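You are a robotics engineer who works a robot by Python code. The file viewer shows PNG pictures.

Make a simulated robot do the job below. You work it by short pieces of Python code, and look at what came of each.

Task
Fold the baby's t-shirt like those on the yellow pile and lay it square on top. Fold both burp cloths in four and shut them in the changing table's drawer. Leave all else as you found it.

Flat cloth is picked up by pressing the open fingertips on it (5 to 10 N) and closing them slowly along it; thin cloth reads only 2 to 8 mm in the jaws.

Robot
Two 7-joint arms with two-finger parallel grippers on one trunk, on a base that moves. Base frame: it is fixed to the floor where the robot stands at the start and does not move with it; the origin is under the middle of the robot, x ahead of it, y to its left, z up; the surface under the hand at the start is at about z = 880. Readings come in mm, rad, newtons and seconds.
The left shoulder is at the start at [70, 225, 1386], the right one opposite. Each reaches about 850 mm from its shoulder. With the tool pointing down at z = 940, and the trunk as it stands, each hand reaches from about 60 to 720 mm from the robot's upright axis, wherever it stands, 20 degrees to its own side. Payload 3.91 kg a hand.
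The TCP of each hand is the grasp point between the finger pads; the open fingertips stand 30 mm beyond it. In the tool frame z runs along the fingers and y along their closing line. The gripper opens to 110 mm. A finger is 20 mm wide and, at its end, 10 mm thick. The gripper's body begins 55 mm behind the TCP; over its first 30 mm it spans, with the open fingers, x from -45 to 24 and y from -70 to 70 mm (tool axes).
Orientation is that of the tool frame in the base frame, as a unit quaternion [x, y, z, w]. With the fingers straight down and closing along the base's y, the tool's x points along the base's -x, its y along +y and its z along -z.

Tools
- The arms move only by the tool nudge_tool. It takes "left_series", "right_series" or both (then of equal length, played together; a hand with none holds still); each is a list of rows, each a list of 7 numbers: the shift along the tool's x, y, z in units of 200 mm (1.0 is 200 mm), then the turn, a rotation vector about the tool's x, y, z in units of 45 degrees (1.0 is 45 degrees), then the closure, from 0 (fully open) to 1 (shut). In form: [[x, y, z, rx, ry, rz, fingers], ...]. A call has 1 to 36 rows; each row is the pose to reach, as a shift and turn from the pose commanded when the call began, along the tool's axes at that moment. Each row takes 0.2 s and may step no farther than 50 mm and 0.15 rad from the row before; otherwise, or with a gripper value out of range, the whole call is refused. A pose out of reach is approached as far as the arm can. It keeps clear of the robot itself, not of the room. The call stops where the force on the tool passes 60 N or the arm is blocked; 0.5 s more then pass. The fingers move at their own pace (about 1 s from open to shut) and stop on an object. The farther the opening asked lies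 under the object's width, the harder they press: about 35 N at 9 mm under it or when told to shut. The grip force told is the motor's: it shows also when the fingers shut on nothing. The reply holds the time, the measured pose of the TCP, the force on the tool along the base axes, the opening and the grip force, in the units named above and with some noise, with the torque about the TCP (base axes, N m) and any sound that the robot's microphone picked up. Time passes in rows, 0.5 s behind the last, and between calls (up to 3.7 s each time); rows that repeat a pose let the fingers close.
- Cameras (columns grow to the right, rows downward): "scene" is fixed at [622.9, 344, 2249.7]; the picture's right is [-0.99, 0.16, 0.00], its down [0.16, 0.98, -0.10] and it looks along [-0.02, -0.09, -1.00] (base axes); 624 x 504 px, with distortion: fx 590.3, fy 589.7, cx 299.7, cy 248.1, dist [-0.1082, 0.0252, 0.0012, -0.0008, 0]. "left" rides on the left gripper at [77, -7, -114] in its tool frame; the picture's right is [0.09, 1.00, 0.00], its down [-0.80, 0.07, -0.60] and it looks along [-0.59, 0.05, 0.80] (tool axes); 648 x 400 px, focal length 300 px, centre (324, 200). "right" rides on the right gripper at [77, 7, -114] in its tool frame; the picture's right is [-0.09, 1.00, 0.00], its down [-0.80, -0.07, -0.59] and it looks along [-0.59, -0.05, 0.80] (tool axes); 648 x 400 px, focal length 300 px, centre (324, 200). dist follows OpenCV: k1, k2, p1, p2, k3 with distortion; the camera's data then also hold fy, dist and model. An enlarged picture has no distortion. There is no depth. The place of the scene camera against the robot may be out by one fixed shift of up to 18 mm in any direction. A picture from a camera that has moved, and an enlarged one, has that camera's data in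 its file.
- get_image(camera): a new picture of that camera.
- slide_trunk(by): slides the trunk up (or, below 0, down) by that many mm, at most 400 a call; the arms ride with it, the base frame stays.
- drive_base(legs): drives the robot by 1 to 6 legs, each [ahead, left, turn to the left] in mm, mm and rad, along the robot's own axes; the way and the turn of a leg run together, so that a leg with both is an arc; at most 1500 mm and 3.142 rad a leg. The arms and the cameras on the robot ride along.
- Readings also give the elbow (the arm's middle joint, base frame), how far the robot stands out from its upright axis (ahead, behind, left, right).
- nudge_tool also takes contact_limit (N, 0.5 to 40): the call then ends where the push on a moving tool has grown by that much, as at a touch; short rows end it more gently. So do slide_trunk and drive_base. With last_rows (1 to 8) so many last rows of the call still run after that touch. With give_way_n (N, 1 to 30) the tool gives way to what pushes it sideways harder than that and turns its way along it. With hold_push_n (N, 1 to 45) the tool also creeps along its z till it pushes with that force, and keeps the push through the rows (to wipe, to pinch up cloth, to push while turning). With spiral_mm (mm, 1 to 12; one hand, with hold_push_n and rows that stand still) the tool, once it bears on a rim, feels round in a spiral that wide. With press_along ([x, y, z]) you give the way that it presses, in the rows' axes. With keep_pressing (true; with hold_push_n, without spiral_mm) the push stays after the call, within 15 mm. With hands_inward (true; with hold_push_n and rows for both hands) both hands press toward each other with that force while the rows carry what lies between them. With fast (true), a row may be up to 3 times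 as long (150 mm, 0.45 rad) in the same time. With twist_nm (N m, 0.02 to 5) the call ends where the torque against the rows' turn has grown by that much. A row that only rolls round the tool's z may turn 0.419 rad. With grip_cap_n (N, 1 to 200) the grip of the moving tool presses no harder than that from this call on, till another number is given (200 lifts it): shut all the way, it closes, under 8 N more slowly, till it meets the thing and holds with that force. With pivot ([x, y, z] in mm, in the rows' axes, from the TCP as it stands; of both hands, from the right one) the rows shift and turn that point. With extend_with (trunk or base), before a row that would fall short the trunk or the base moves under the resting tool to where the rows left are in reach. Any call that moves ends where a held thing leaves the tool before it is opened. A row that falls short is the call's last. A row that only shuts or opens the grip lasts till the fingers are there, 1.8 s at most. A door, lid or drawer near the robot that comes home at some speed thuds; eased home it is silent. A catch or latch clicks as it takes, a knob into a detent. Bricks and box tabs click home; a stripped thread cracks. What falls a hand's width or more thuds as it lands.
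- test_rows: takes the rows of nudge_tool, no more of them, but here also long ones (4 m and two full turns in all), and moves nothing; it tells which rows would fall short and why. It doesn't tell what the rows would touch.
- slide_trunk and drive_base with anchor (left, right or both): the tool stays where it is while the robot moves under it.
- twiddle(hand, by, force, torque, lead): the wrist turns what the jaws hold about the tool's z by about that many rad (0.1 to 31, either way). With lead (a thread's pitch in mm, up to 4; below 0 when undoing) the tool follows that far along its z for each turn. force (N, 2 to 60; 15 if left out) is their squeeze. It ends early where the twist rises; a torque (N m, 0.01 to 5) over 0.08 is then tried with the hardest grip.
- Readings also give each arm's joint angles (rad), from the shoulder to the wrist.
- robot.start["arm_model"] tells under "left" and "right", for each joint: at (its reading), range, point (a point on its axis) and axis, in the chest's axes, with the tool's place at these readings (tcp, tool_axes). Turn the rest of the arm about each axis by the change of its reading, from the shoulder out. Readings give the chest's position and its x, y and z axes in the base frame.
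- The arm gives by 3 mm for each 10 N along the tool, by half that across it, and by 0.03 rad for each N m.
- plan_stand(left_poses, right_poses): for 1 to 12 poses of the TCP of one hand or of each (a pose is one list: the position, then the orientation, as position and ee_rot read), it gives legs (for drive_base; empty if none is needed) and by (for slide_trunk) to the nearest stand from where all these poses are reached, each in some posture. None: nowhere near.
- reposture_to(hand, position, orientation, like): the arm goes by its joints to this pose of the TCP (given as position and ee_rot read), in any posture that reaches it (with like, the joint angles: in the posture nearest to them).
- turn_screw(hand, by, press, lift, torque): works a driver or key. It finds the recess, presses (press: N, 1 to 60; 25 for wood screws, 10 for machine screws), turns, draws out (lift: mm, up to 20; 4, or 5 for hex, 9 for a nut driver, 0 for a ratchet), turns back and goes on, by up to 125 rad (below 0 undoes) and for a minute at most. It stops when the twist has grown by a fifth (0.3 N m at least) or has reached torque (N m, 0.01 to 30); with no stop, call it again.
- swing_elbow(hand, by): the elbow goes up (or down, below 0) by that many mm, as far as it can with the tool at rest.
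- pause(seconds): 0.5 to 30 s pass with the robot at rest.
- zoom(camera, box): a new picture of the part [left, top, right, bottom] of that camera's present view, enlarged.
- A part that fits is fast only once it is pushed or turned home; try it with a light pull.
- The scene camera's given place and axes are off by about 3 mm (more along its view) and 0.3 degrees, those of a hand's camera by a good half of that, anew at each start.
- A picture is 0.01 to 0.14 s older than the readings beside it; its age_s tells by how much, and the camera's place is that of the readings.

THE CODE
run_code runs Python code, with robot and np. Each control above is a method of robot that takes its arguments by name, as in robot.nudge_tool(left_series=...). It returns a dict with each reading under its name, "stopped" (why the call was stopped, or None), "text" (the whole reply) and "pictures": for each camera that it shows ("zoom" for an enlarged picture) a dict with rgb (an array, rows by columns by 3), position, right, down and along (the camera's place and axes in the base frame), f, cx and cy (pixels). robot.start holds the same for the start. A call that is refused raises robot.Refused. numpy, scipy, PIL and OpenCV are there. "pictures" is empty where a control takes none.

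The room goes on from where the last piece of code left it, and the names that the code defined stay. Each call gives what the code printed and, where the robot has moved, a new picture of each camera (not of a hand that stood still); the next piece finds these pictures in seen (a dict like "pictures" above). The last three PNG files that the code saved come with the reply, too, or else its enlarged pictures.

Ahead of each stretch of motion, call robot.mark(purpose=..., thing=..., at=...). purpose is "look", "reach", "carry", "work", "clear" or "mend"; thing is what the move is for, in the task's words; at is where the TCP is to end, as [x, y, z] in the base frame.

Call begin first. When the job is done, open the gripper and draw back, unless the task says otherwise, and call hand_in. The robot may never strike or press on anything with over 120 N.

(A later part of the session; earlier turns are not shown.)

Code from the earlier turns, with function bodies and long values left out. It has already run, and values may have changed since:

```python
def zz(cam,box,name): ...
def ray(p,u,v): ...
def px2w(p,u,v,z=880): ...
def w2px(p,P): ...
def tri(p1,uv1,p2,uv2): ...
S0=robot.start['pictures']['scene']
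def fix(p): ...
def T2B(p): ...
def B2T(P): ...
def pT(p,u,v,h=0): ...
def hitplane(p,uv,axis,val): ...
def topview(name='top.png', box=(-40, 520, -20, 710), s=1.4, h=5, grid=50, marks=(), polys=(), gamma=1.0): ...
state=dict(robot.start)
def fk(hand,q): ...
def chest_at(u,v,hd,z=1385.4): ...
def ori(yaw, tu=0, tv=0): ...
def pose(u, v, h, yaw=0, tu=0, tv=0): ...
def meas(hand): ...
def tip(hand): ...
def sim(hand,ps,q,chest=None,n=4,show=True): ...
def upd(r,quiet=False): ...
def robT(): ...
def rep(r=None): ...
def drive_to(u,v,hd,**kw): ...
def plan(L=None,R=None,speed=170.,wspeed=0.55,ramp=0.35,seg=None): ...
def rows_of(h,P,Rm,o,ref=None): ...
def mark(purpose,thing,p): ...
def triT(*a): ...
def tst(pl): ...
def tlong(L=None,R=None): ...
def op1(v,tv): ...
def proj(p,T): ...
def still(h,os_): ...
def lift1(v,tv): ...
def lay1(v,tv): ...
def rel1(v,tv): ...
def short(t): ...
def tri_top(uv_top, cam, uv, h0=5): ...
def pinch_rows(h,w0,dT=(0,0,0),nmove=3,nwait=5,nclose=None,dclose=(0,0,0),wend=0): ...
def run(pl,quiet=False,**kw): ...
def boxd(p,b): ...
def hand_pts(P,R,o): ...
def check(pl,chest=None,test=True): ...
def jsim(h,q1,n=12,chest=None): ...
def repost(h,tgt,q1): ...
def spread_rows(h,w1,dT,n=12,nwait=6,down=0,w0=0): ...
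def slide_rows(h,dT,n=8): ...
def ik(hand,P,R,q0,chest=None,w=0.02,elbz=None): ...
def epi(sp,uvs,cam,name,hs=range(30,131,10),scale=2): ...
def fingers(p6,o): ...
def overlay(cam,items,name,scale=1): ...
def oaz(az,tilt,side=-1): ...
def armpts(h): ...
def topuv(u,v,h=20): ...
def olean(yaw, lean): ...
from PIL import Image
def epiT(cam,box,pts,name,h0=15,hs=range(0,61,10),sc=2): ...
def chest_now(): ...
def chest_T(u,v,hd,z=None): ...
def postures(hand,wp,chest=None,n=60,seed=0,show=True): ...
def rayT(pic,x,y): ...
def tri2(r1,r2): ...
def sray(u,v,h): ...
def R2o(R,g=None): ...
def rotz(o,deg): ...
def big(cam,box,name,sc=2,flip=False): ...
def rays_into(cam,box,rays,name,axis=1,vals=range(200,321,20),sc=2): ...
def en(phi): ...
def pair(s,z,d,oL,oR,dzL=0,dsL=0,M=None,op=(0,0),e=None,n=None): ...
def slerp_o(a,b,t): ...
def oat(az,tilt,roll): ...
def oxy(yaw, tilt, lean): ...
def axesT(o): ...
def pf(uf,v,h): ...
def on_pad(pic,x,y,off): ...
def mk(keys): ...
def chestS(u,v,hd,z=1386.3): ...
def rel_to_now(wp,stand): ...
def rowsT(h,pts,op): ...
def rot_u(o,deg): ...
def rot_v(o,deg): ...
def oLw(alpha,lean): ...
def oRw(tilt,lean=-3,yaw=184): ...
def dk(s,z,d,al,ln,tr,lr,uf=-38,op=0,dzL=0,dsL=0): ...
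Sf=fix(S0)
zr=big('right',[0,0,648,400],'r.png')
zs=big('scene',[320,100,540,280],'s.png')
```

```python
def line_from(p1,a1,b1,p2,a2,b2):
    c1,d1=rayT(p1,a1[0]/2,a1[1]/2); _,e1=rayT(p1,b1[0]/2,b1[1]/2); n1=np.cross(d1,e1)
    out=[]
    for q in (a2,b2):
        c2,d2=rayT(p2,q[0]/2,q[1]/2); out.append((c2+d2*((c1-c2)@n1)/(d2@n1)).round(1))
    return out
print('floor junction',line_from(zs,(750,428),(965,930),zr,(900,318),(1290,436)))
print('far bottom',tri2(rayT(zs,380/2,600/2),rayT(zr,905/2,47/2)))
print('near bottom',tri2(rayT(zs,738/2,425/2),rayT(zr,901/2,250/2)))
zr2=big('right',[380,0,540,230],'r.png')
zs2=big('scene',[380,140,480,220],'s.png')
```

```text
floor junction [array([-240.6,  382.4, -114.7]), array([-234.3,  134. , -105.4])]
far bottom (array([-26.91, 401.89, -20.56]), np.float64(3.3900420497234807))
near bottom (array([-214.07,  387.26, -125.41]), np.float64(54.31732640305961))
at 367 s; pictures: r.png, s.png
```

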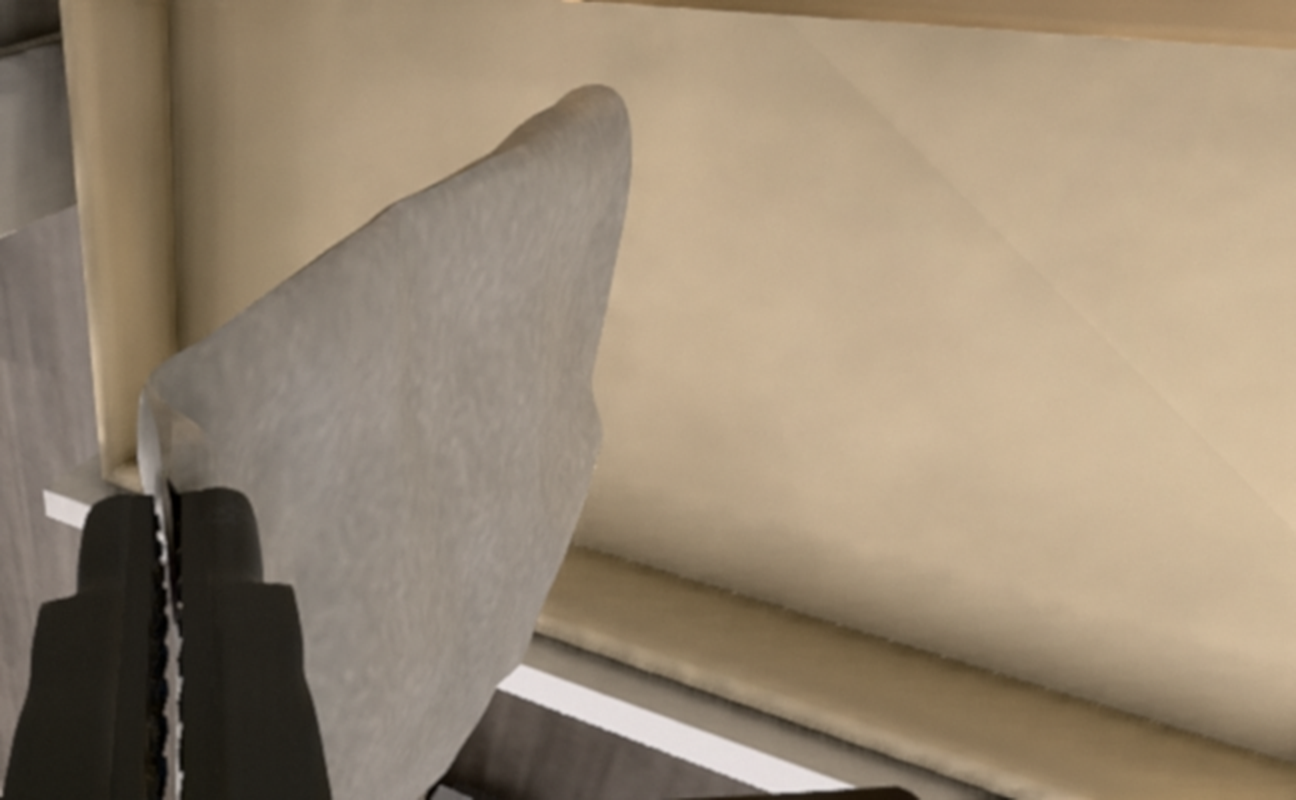

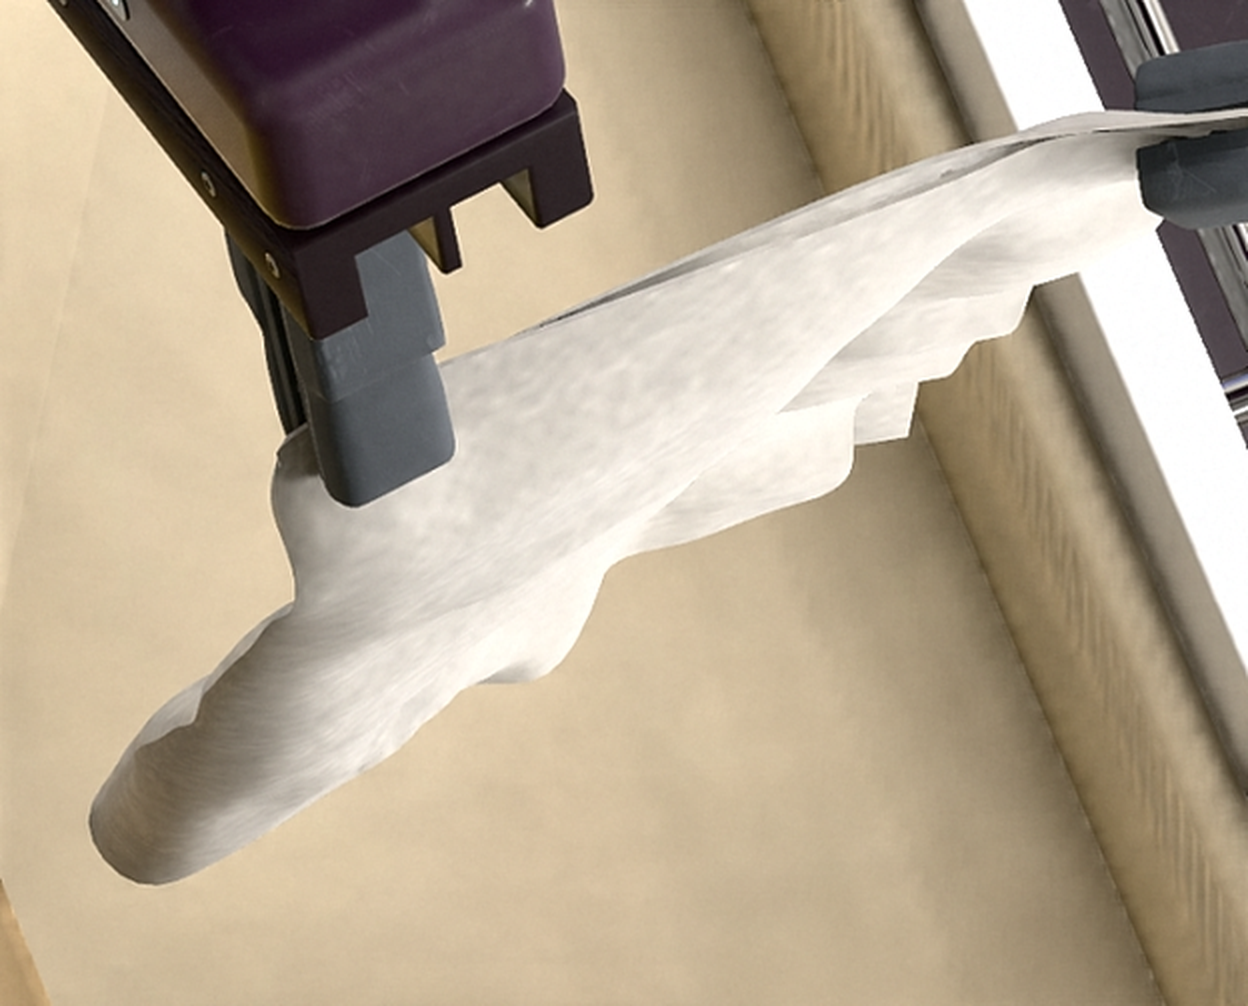

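```python
FL=-110; VA=405
UF=-42
lay=[dk(-20,275,137,75,0,30,-3,UF),dk(-10,236,137,75,0,26,-3,UF),dk(18,205,137,75,0,22,-3,UF),dk(85,148,137,75,3,20,-3,UF),dk(138,114,137,72,6,20,0,UF)]
rest=[dk(118,94,137,66,12,28,2,UF),dk(70,66,137,58,20,38,4,UF),dk(38,44,137,50,25,45,5,UF)]
print(check(plan(L=[a for a,b in lay+rest],R=[b for a,b in lay+rest],speed=120)))
pl=plan(L=[a for a,b in lay],R=[b for a,b in lay],speed=110)
if check(pl):
    mark('work','white burp cloth',lay[-1][1])
    run(pl)
    zl=big('left',[0,0,648,400],'l.png'); zr=big('right',[0,0,648,400],'r.png')
    topview('top.png',box=(-280,20,330,660),s=3,h=-105,grid=20)
```

```text
left 20 rows; err [0. 0.] table 1000000000 {'drawerfront': (16, 'hand', 19), 'handle': (62, 'hand', 19)} end elbow [-607.  486.  227.] q [ 0.16  0.33 -0.84  1.52 -0.39 -0.93  0.03]
right 20 rows; err [0. 0.] table 22 {} end elbow [-89.   5. 309.] q [ 0.64  0.65 -1.43  1.28 -0.17 -0.08 -0.76]
between arms (90, 'hand', 'hand', 19)
every row is in reach
True
left 16 rows; err [0. 0.] table 1000000000 {} end elbow [-646.  501.  237.] q [ 0.07  0.43 -0.33  1.52 -0.86 -0.38  0.24]
right 16 rows; err [0. 0.] table 123 {} end elbow [-88. 172. 361.] q [ 1.04  0.2  -1.38  0.86 -0.93 -0.28 -0.52]
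between arms (122, 'hand', 'hand', 15)
every row is in reach
  > left joints allow a turn about the tool's z of: [4.363, -2.443]
  > right joints allow a turn about the tool's z of: [4.189, -3.316]
  > stops so far: 1
left tip [-178.9  542.8    3.7] yaw -21 tu -44 tv 18 open 2.7 grip 35.2 F [ 3.4 -2.3  1. ] elb [-650.  495.  234.] q [ 0.05  0.42 -0.31  1.54 -0.86 -0.4   0.22]
right tip [-41.5 542.8   3.5] yaw -176 tu 2 tv -20 open 2.4 grip 4.5 F [-0.7 -0.5 -1.2] elb [-88. 167. 360.] q [ 1.03  0.22 -1.36  0.89 -0.94 -0.3  -0.52]
t 371.3 robot [-513.5  167.4   39.7] chest z 1387.4
at 371 s; pictures: scene, right, left, l.png, r.png, top.png
```

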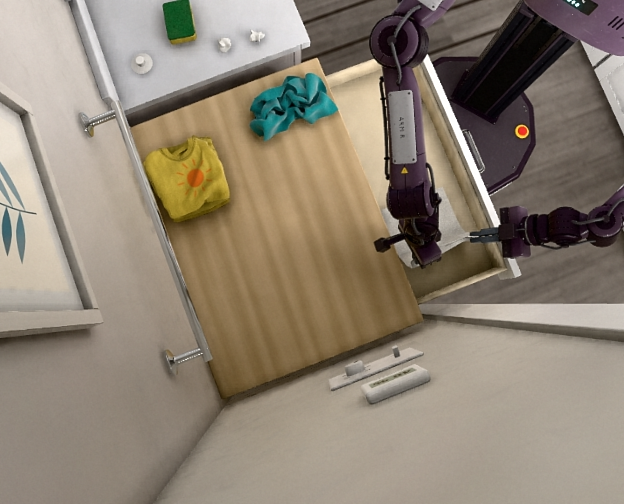

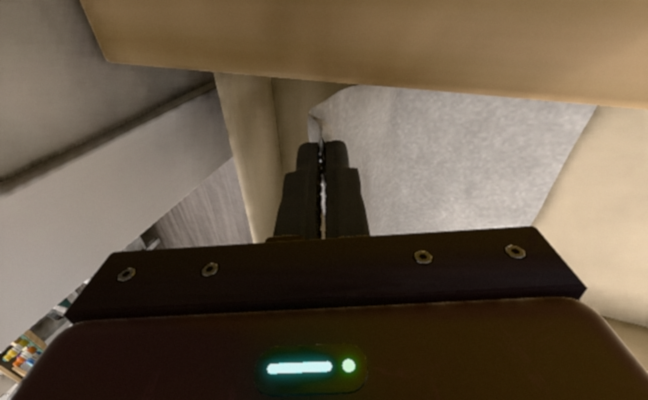

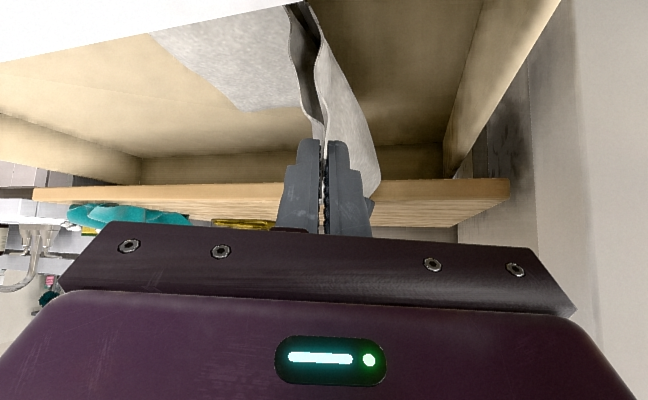

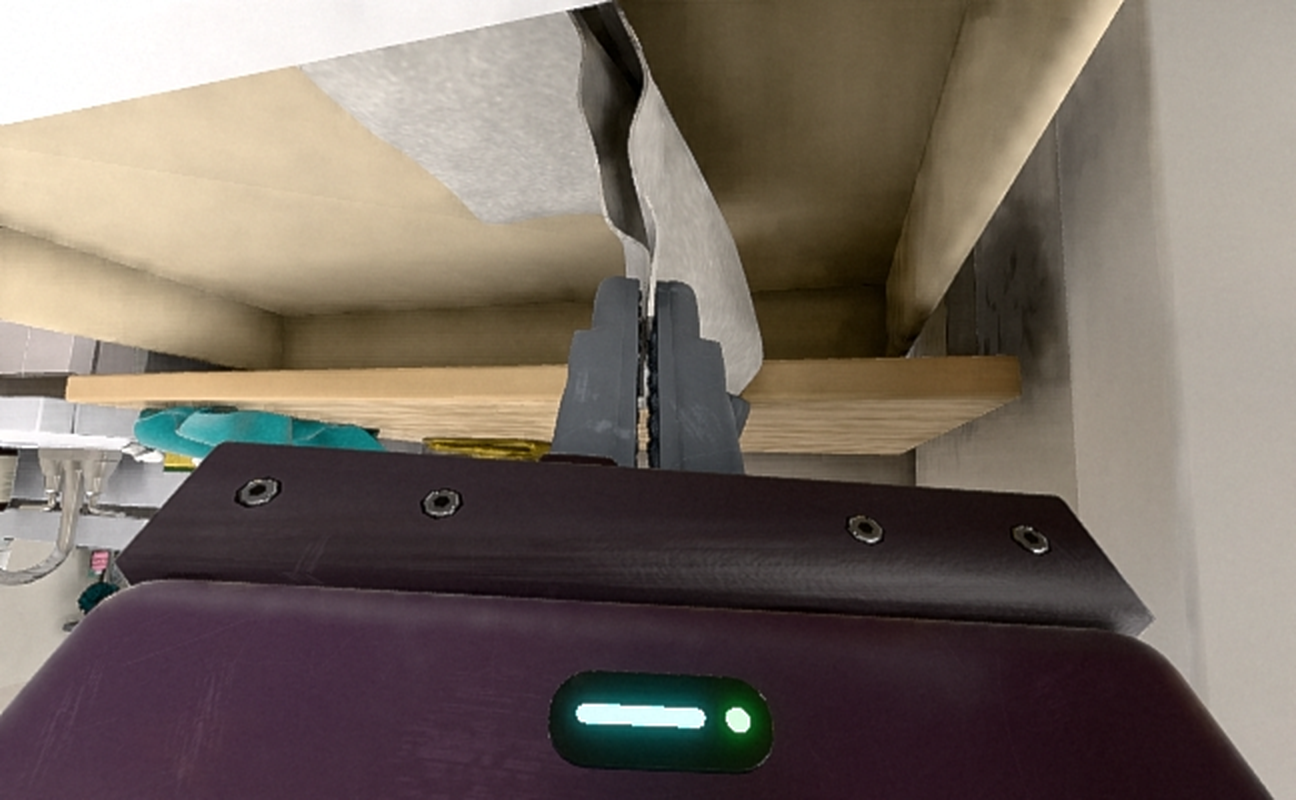

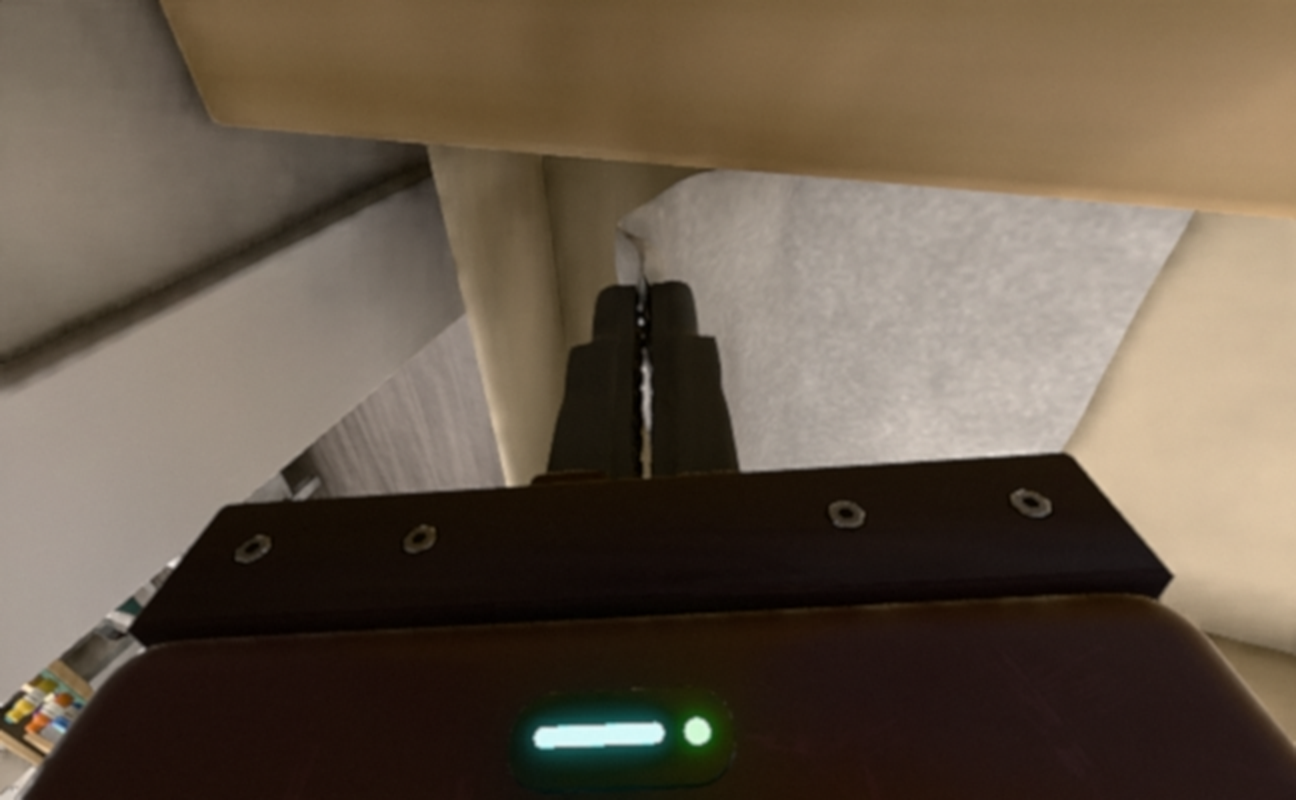

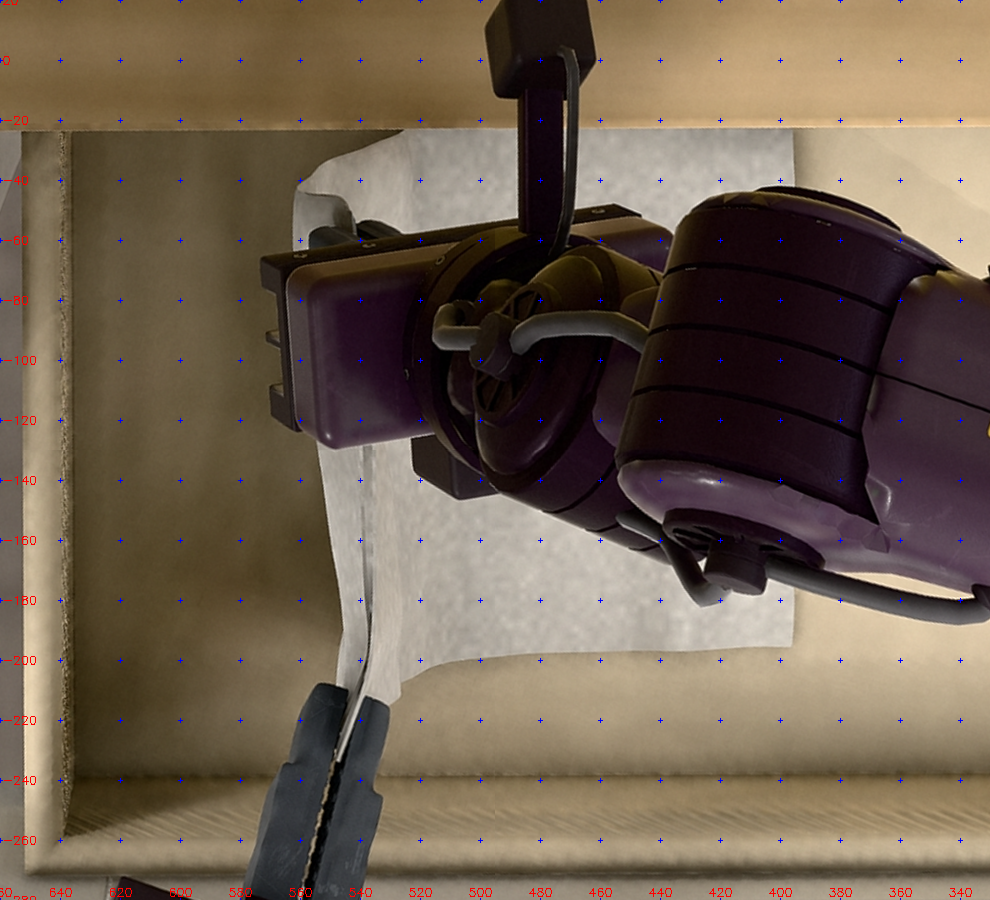

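```python
print(pT(zl,487/2,222/2,-107),pT(zl,300/2,66/2,-107))
VA=395
rest=[dk(126,96,137,66,12,26,2,UF),dk(76,68,137,58,20,34,4,UF),dk(28,28,135,50,25,39,5,UF,dzL=14,dsL=7)]
pl=plan(L=[a for a,b in rest],R=[b for a,b in rest],speed=80)
if check(pl):
    mark('work','white burp cloth',rest[-1][1])
    run(pl)
    zl=big('left',[0,0,648,400],'l.png'); zr=big('right',[0,0,648,400],'r.png')
    topview('top.png',box=(-280,20,330,660),s=3,h=-100,grid=20)
```

```text
[ -21.34  388.82 -107.  ] [-164.38  392.9  -107.  ]
left 11 rows; err [0. 0.] table 1000000000 {'drawerfront': (14, 'hand', 10), 'handle': (60, 'hand', 10)} end elbow [-605.  481.  224.] q [ 0.15  0.31 -0.86  1.53 -0.34 -0.95  0.  ]
right 11 rows; err [0. 0.] table 17 {} end elbow [-86.   6. 312.] q [ 0.65  0.67 -1.44  1.29 -0.24 -0.15 -0.75]
between arms (91, 'hand', 'hand', 8)
every row is in reach
  > left joints allow a turn about the tool's z of: [4.712, -1.745]
  > right joints allow a turn about the tool's z of: [4.887, -2.967]
  > stops so far: 1
left tip [-177.2  430.2  -68.6] yaw -34 tu -23 tv -1 open 2.7 grip 35.0 F [0.2 0.3 1.9] elb [-609.  479.  224.] q [ 0.14  0.31 -0.86  1.53 -0.34 -0.94 -0.  ]
right tip [-42.5 423.1 -82.2] yaw -179 tu -3 tv -39 open 2.4 grip 5.1 F [-0.3  0.6  0.7] elb [-90.   3. 312.] q [ 0.64  0.67 -1.43  1.3  -0.24 -0.15 -0.76]
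t 374.8 robot [-513.5  167.5   39.7] chest z 1387.4
at 375 s; pictures: scene, right, left, l.png, r.png, top.png
```

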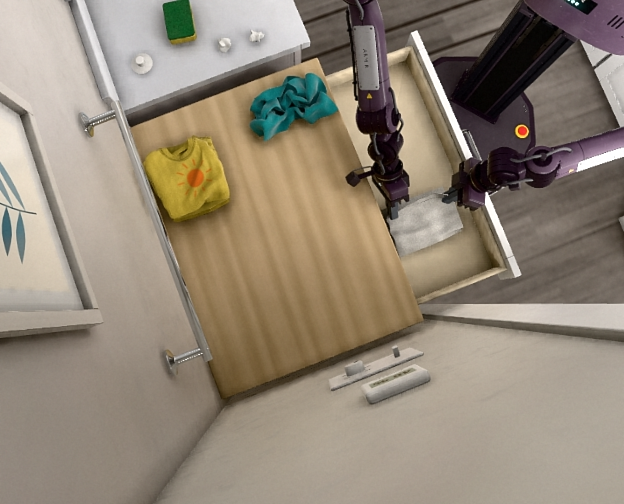

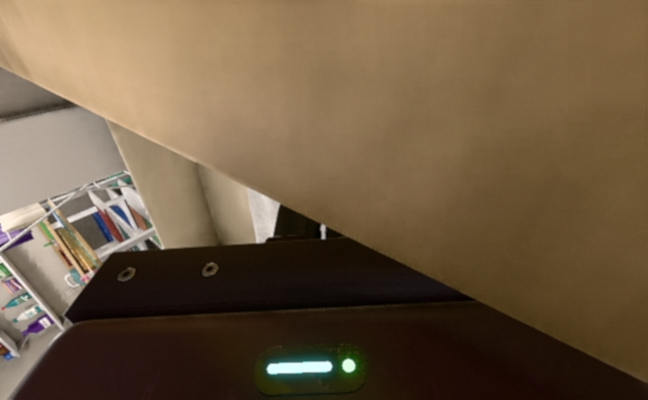

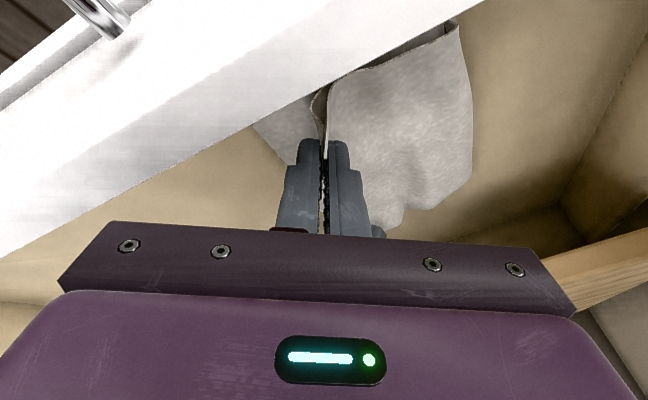

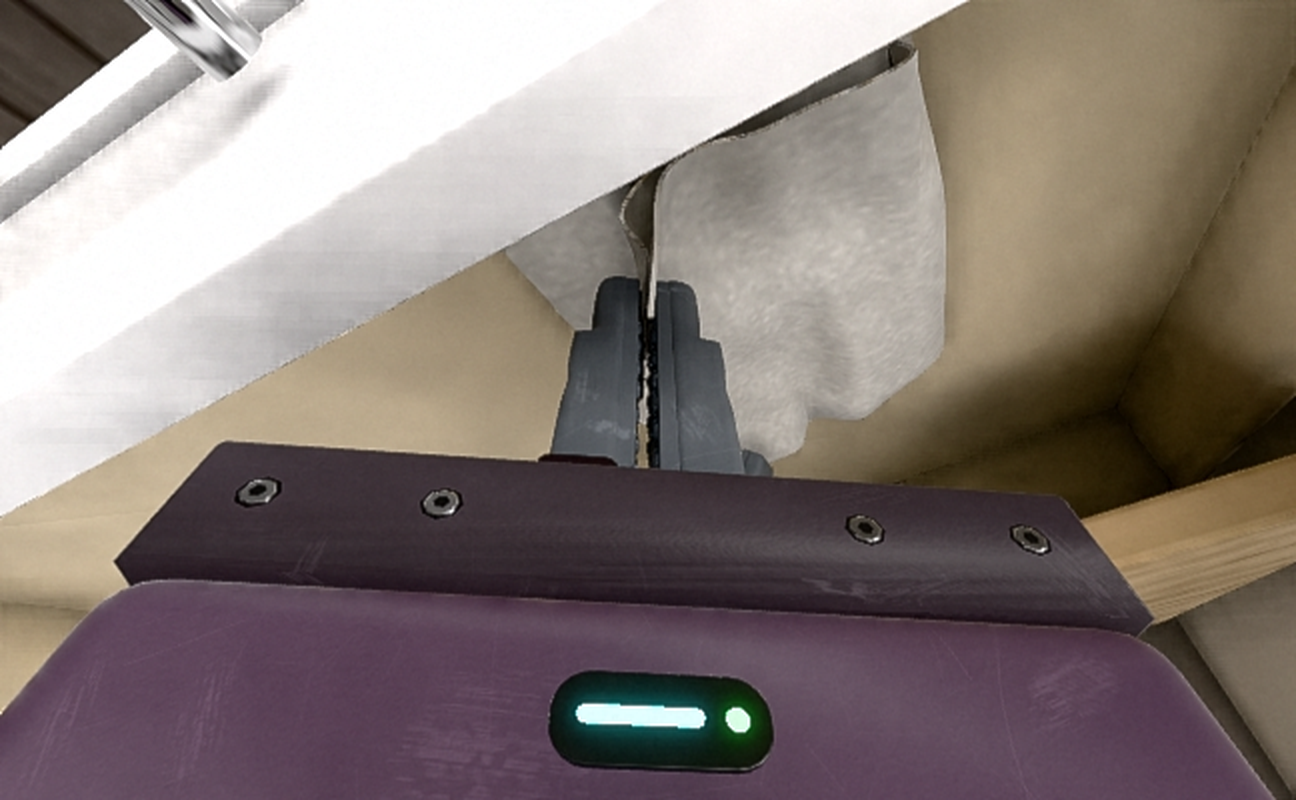

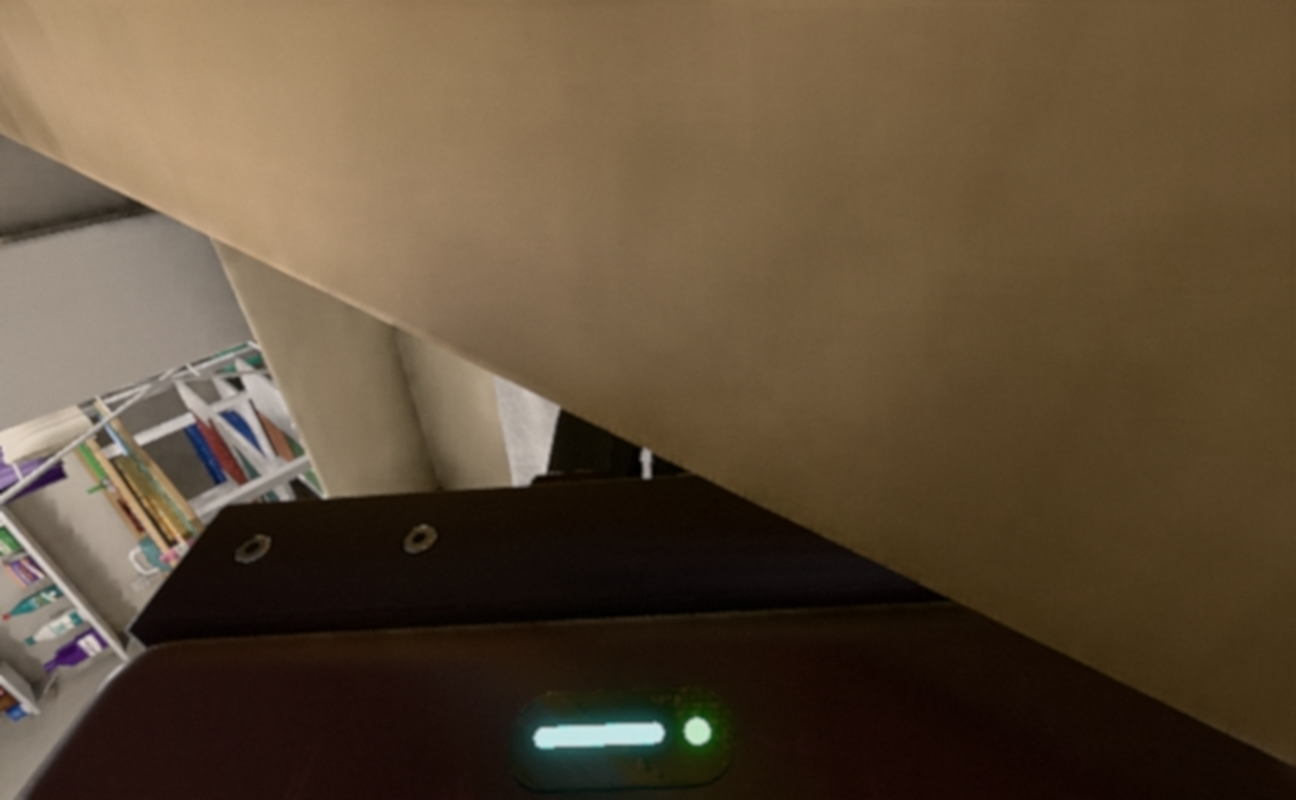

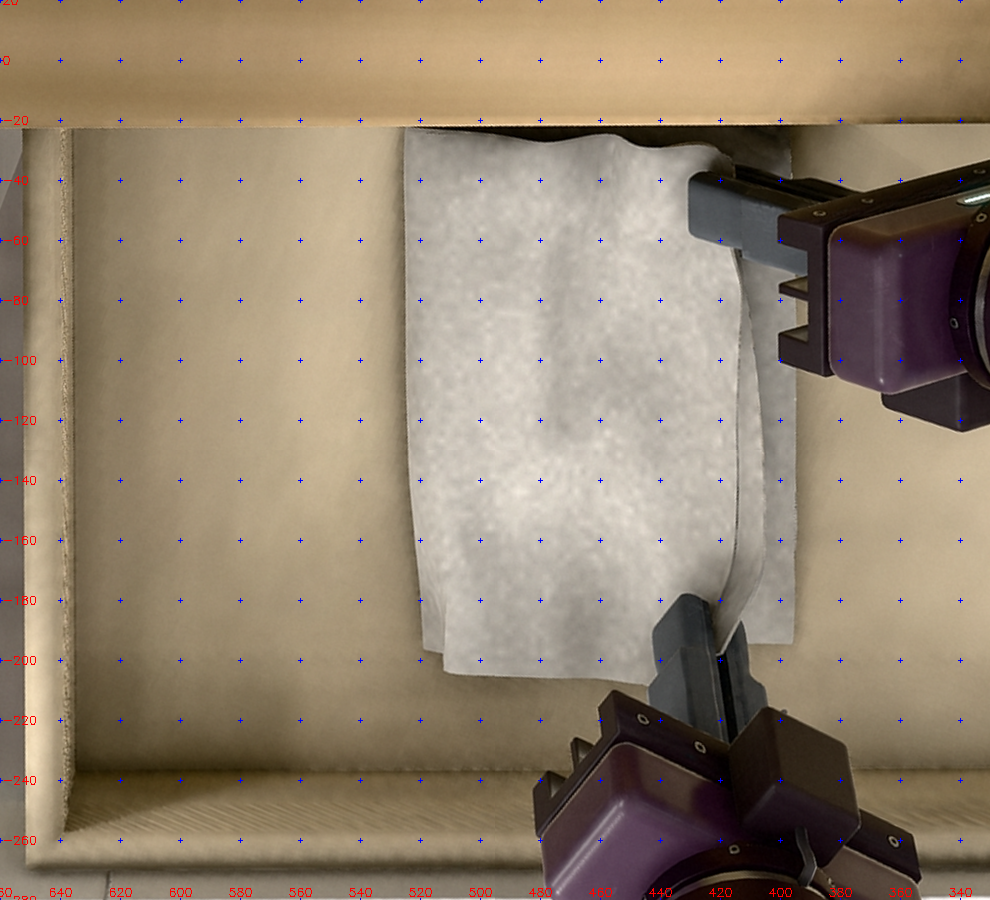

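```python
oL_=oLw(50,25); oR_=oRw(39,5)
Lw=[(-177,423,-69)+oL_+(8,),(-179,413,-66)+oL_+(12,),(-186,396,-52)+oL_+(14,),(-192,370,20)+oLw(50,20)+(20,)]
Rw=[(-42,417,-84)+oR_+(8,),(-42,406,-82)+oR_+(12,),(-42,386,-70)+oR_+(14,),(-42,340,20)+oR_+(20,)]
pl=plan(L=Lw,R=Rw,speed=130,seg=[0.7,0.5,0.4,None])
if check(pl):
    mark('clear','white burp cloth',Rw[-1])
    run(pl)
    zl=big('left',[0,0,648,400],'l.png')
    topview('top.png',box=(-280,20,330,660),s=3,h=-100,grid=20)
    topview('teal.png',box=(-30,240,0,200),s=4.5,h=15,grid=20,gamma=0.8)
```

```text
left 14 rows; err [0. 0.] table 1000000000 {'drawerfront': (13, 'hand', 4), 'handle': (59, 'hand', 4)} end elbow [-636.  483.  228.] q [ 0.08  0.39 -0.97  1.88 -0.2  -1.12  0.03]
right 14 rows; err [0. 0.] table 15 {} end elbow [-72. -97. 386.] q [ 0.65  1.09 -1.37  1.8  -0.33 -0.22 -0.66]
between arms (91, 'hand', 'hand', 0)
every row is in reach
  > left joints allow a turn about the tool's z of: [5.061, -2.094]
  > right joints allow a turn about the tool's z of: [4.712, -2.443]
  > stops so far: 1
left tip [-191.   369.9   20.1] yaw -35 tu -28 tv -2 open 19.5 grip 0.0 F [ 1.5  0.1 -0.9] elb [-637.  484.  228.] q [ 0.09  0.39 -0.98  1.88 -0.19 -1.13  0.03]
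right tip [-42.  340.4  21. ] yaw -179 tu -3 tv -39 open 18.6 grip 0.0 F [1.7 0.8 0. ] elb [-73. -97. 390.] q [ 0.66  1.09 -1.39  1.81 -0.32 -0.22 -0.65]
t 382.9 robot [-513.5  167.5   39.7] chest z 1387.6
at 383 s; pictures: scene, right, left, l.png, top.png, teal.png
```

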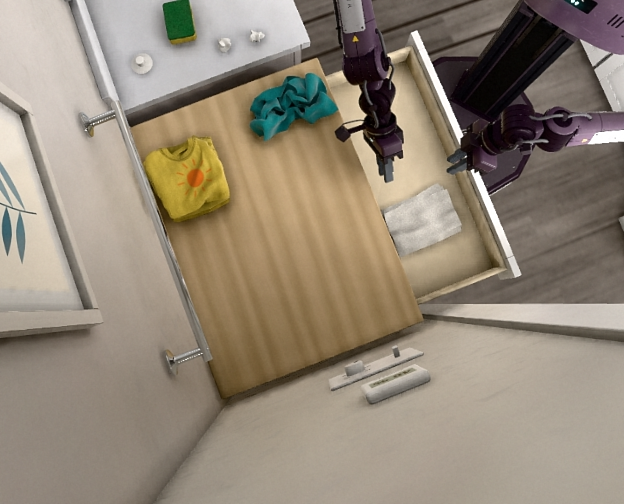

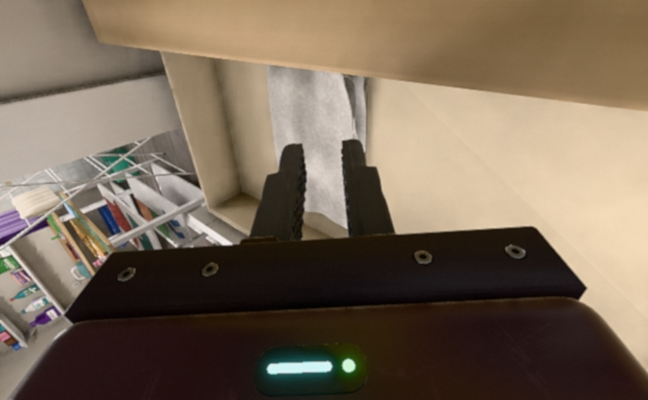

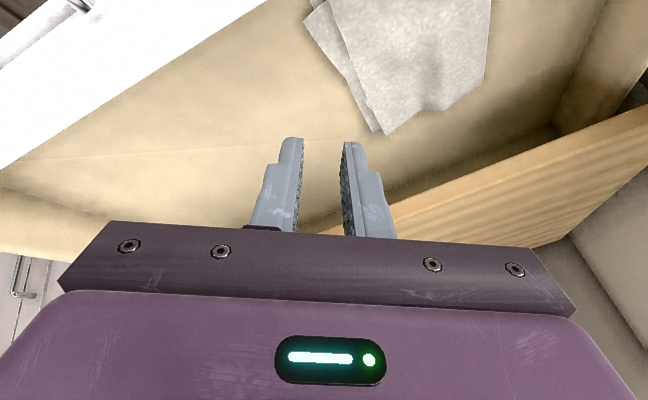

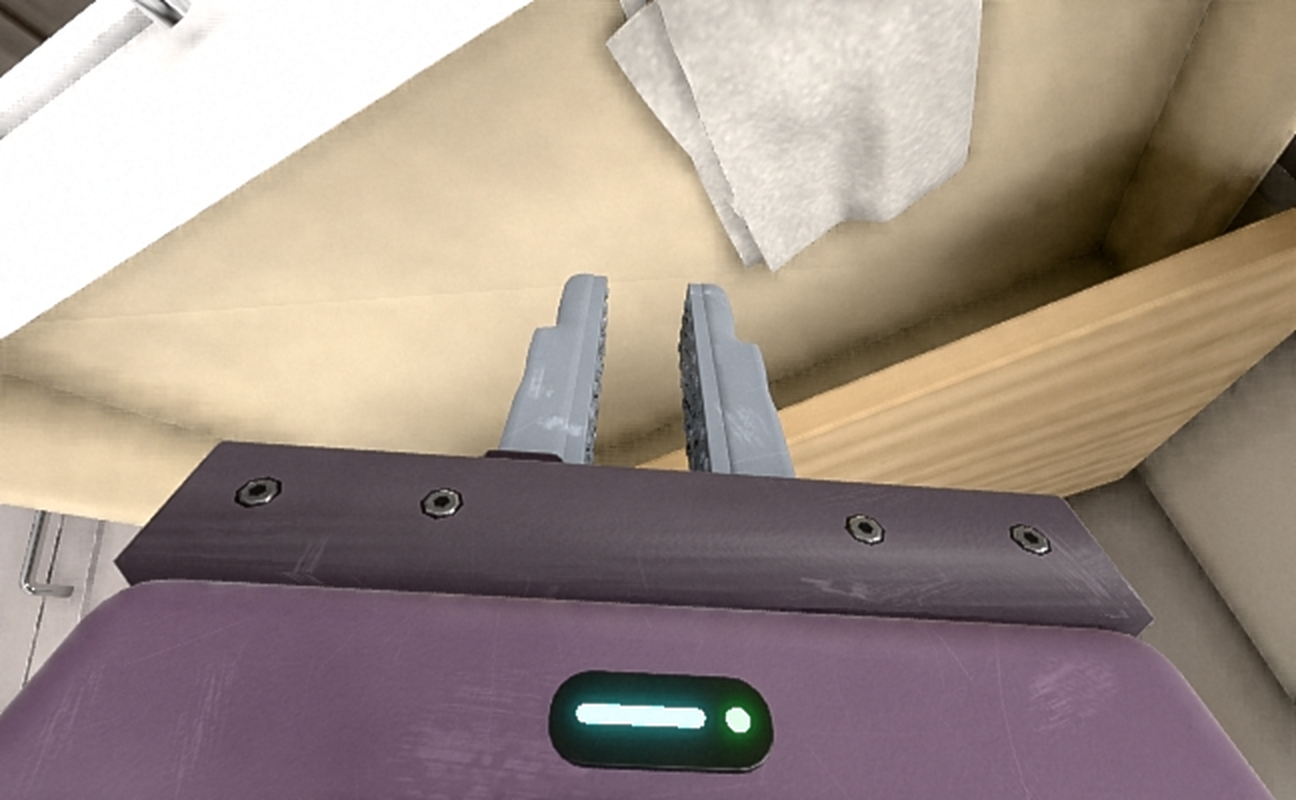

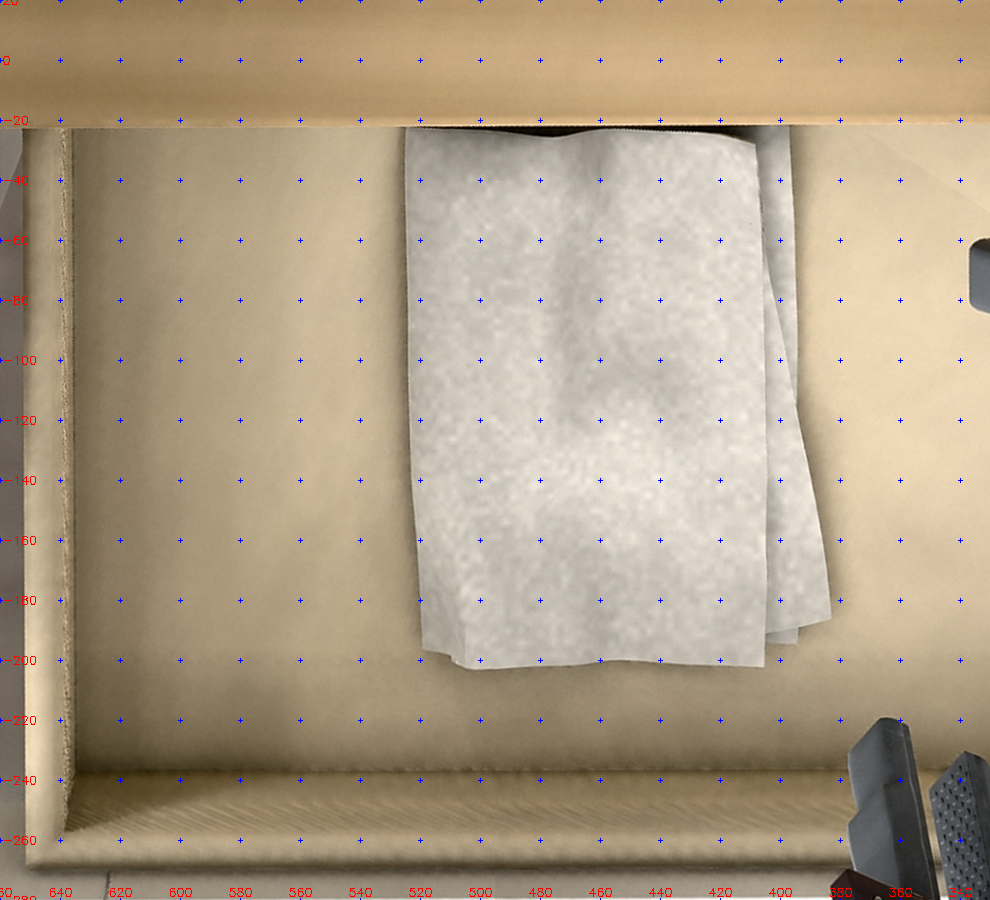

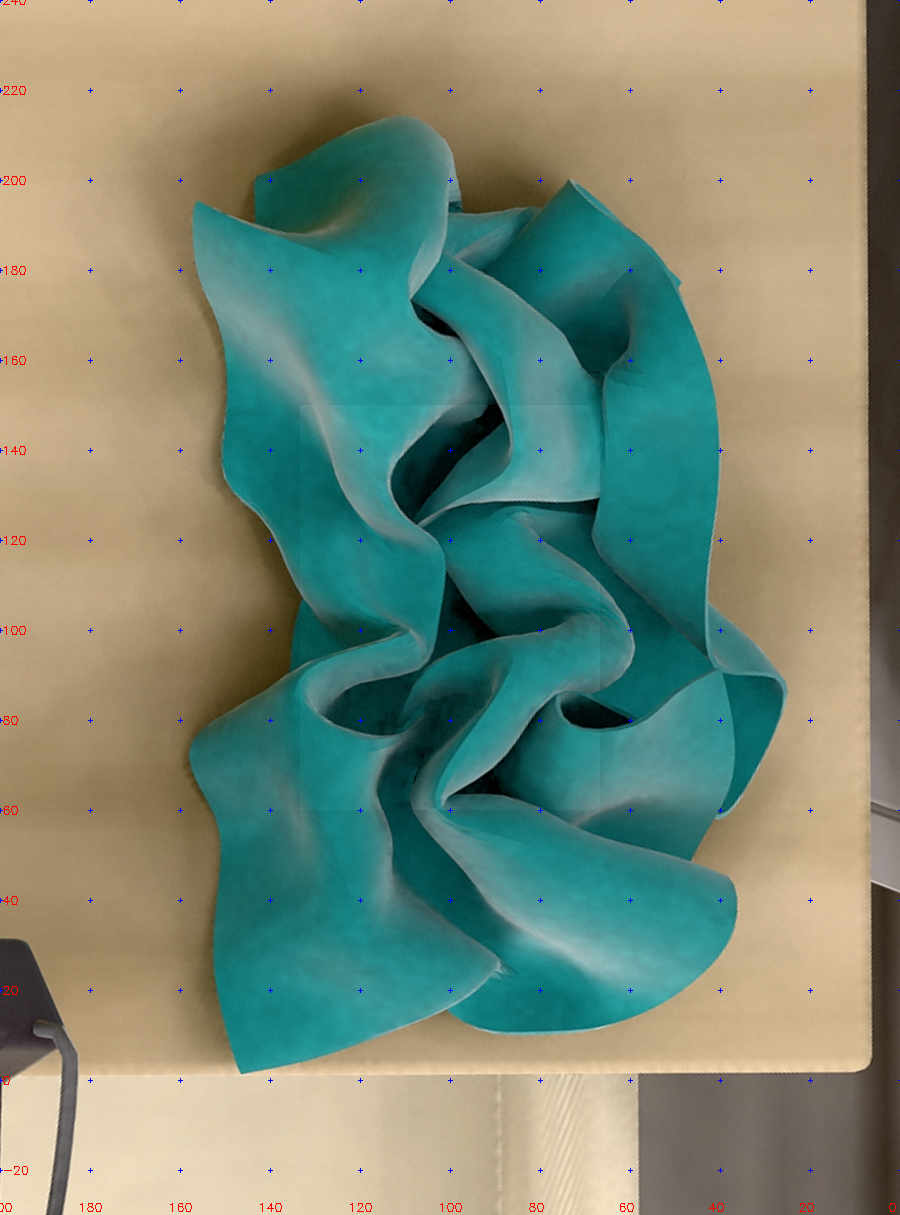

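```python
ims=[]
for nm in ['PR_teal','TE_r1','TE_r2','TE_l1']:
    p=globals()[nm]; print(nm,p['rgb'].shape,B2T(np.array(p['position'])).round())
for nm,fn in [('TE_r1','a.png'),('TE_r2','b.png'),('TE_l1','c.png')]:
    p=globals()[nm]; im=Image.fromarray(p['rgb']); im.resize((im.width*2,im.height*2),Image.LANCZOS).save(fn)
```

```text
PR_teal (400, 648, 3) [207. -55. 174.]
TE_r1 (400, 648, 3) [180. -22. 212.]
TE_r2 (400, 648, 3) [180. -22. 212.]
TE_l1 (400, 648, 3) [-28.  95. 231.]
at 383 s; pictures: a.png, b.png, c.png
```

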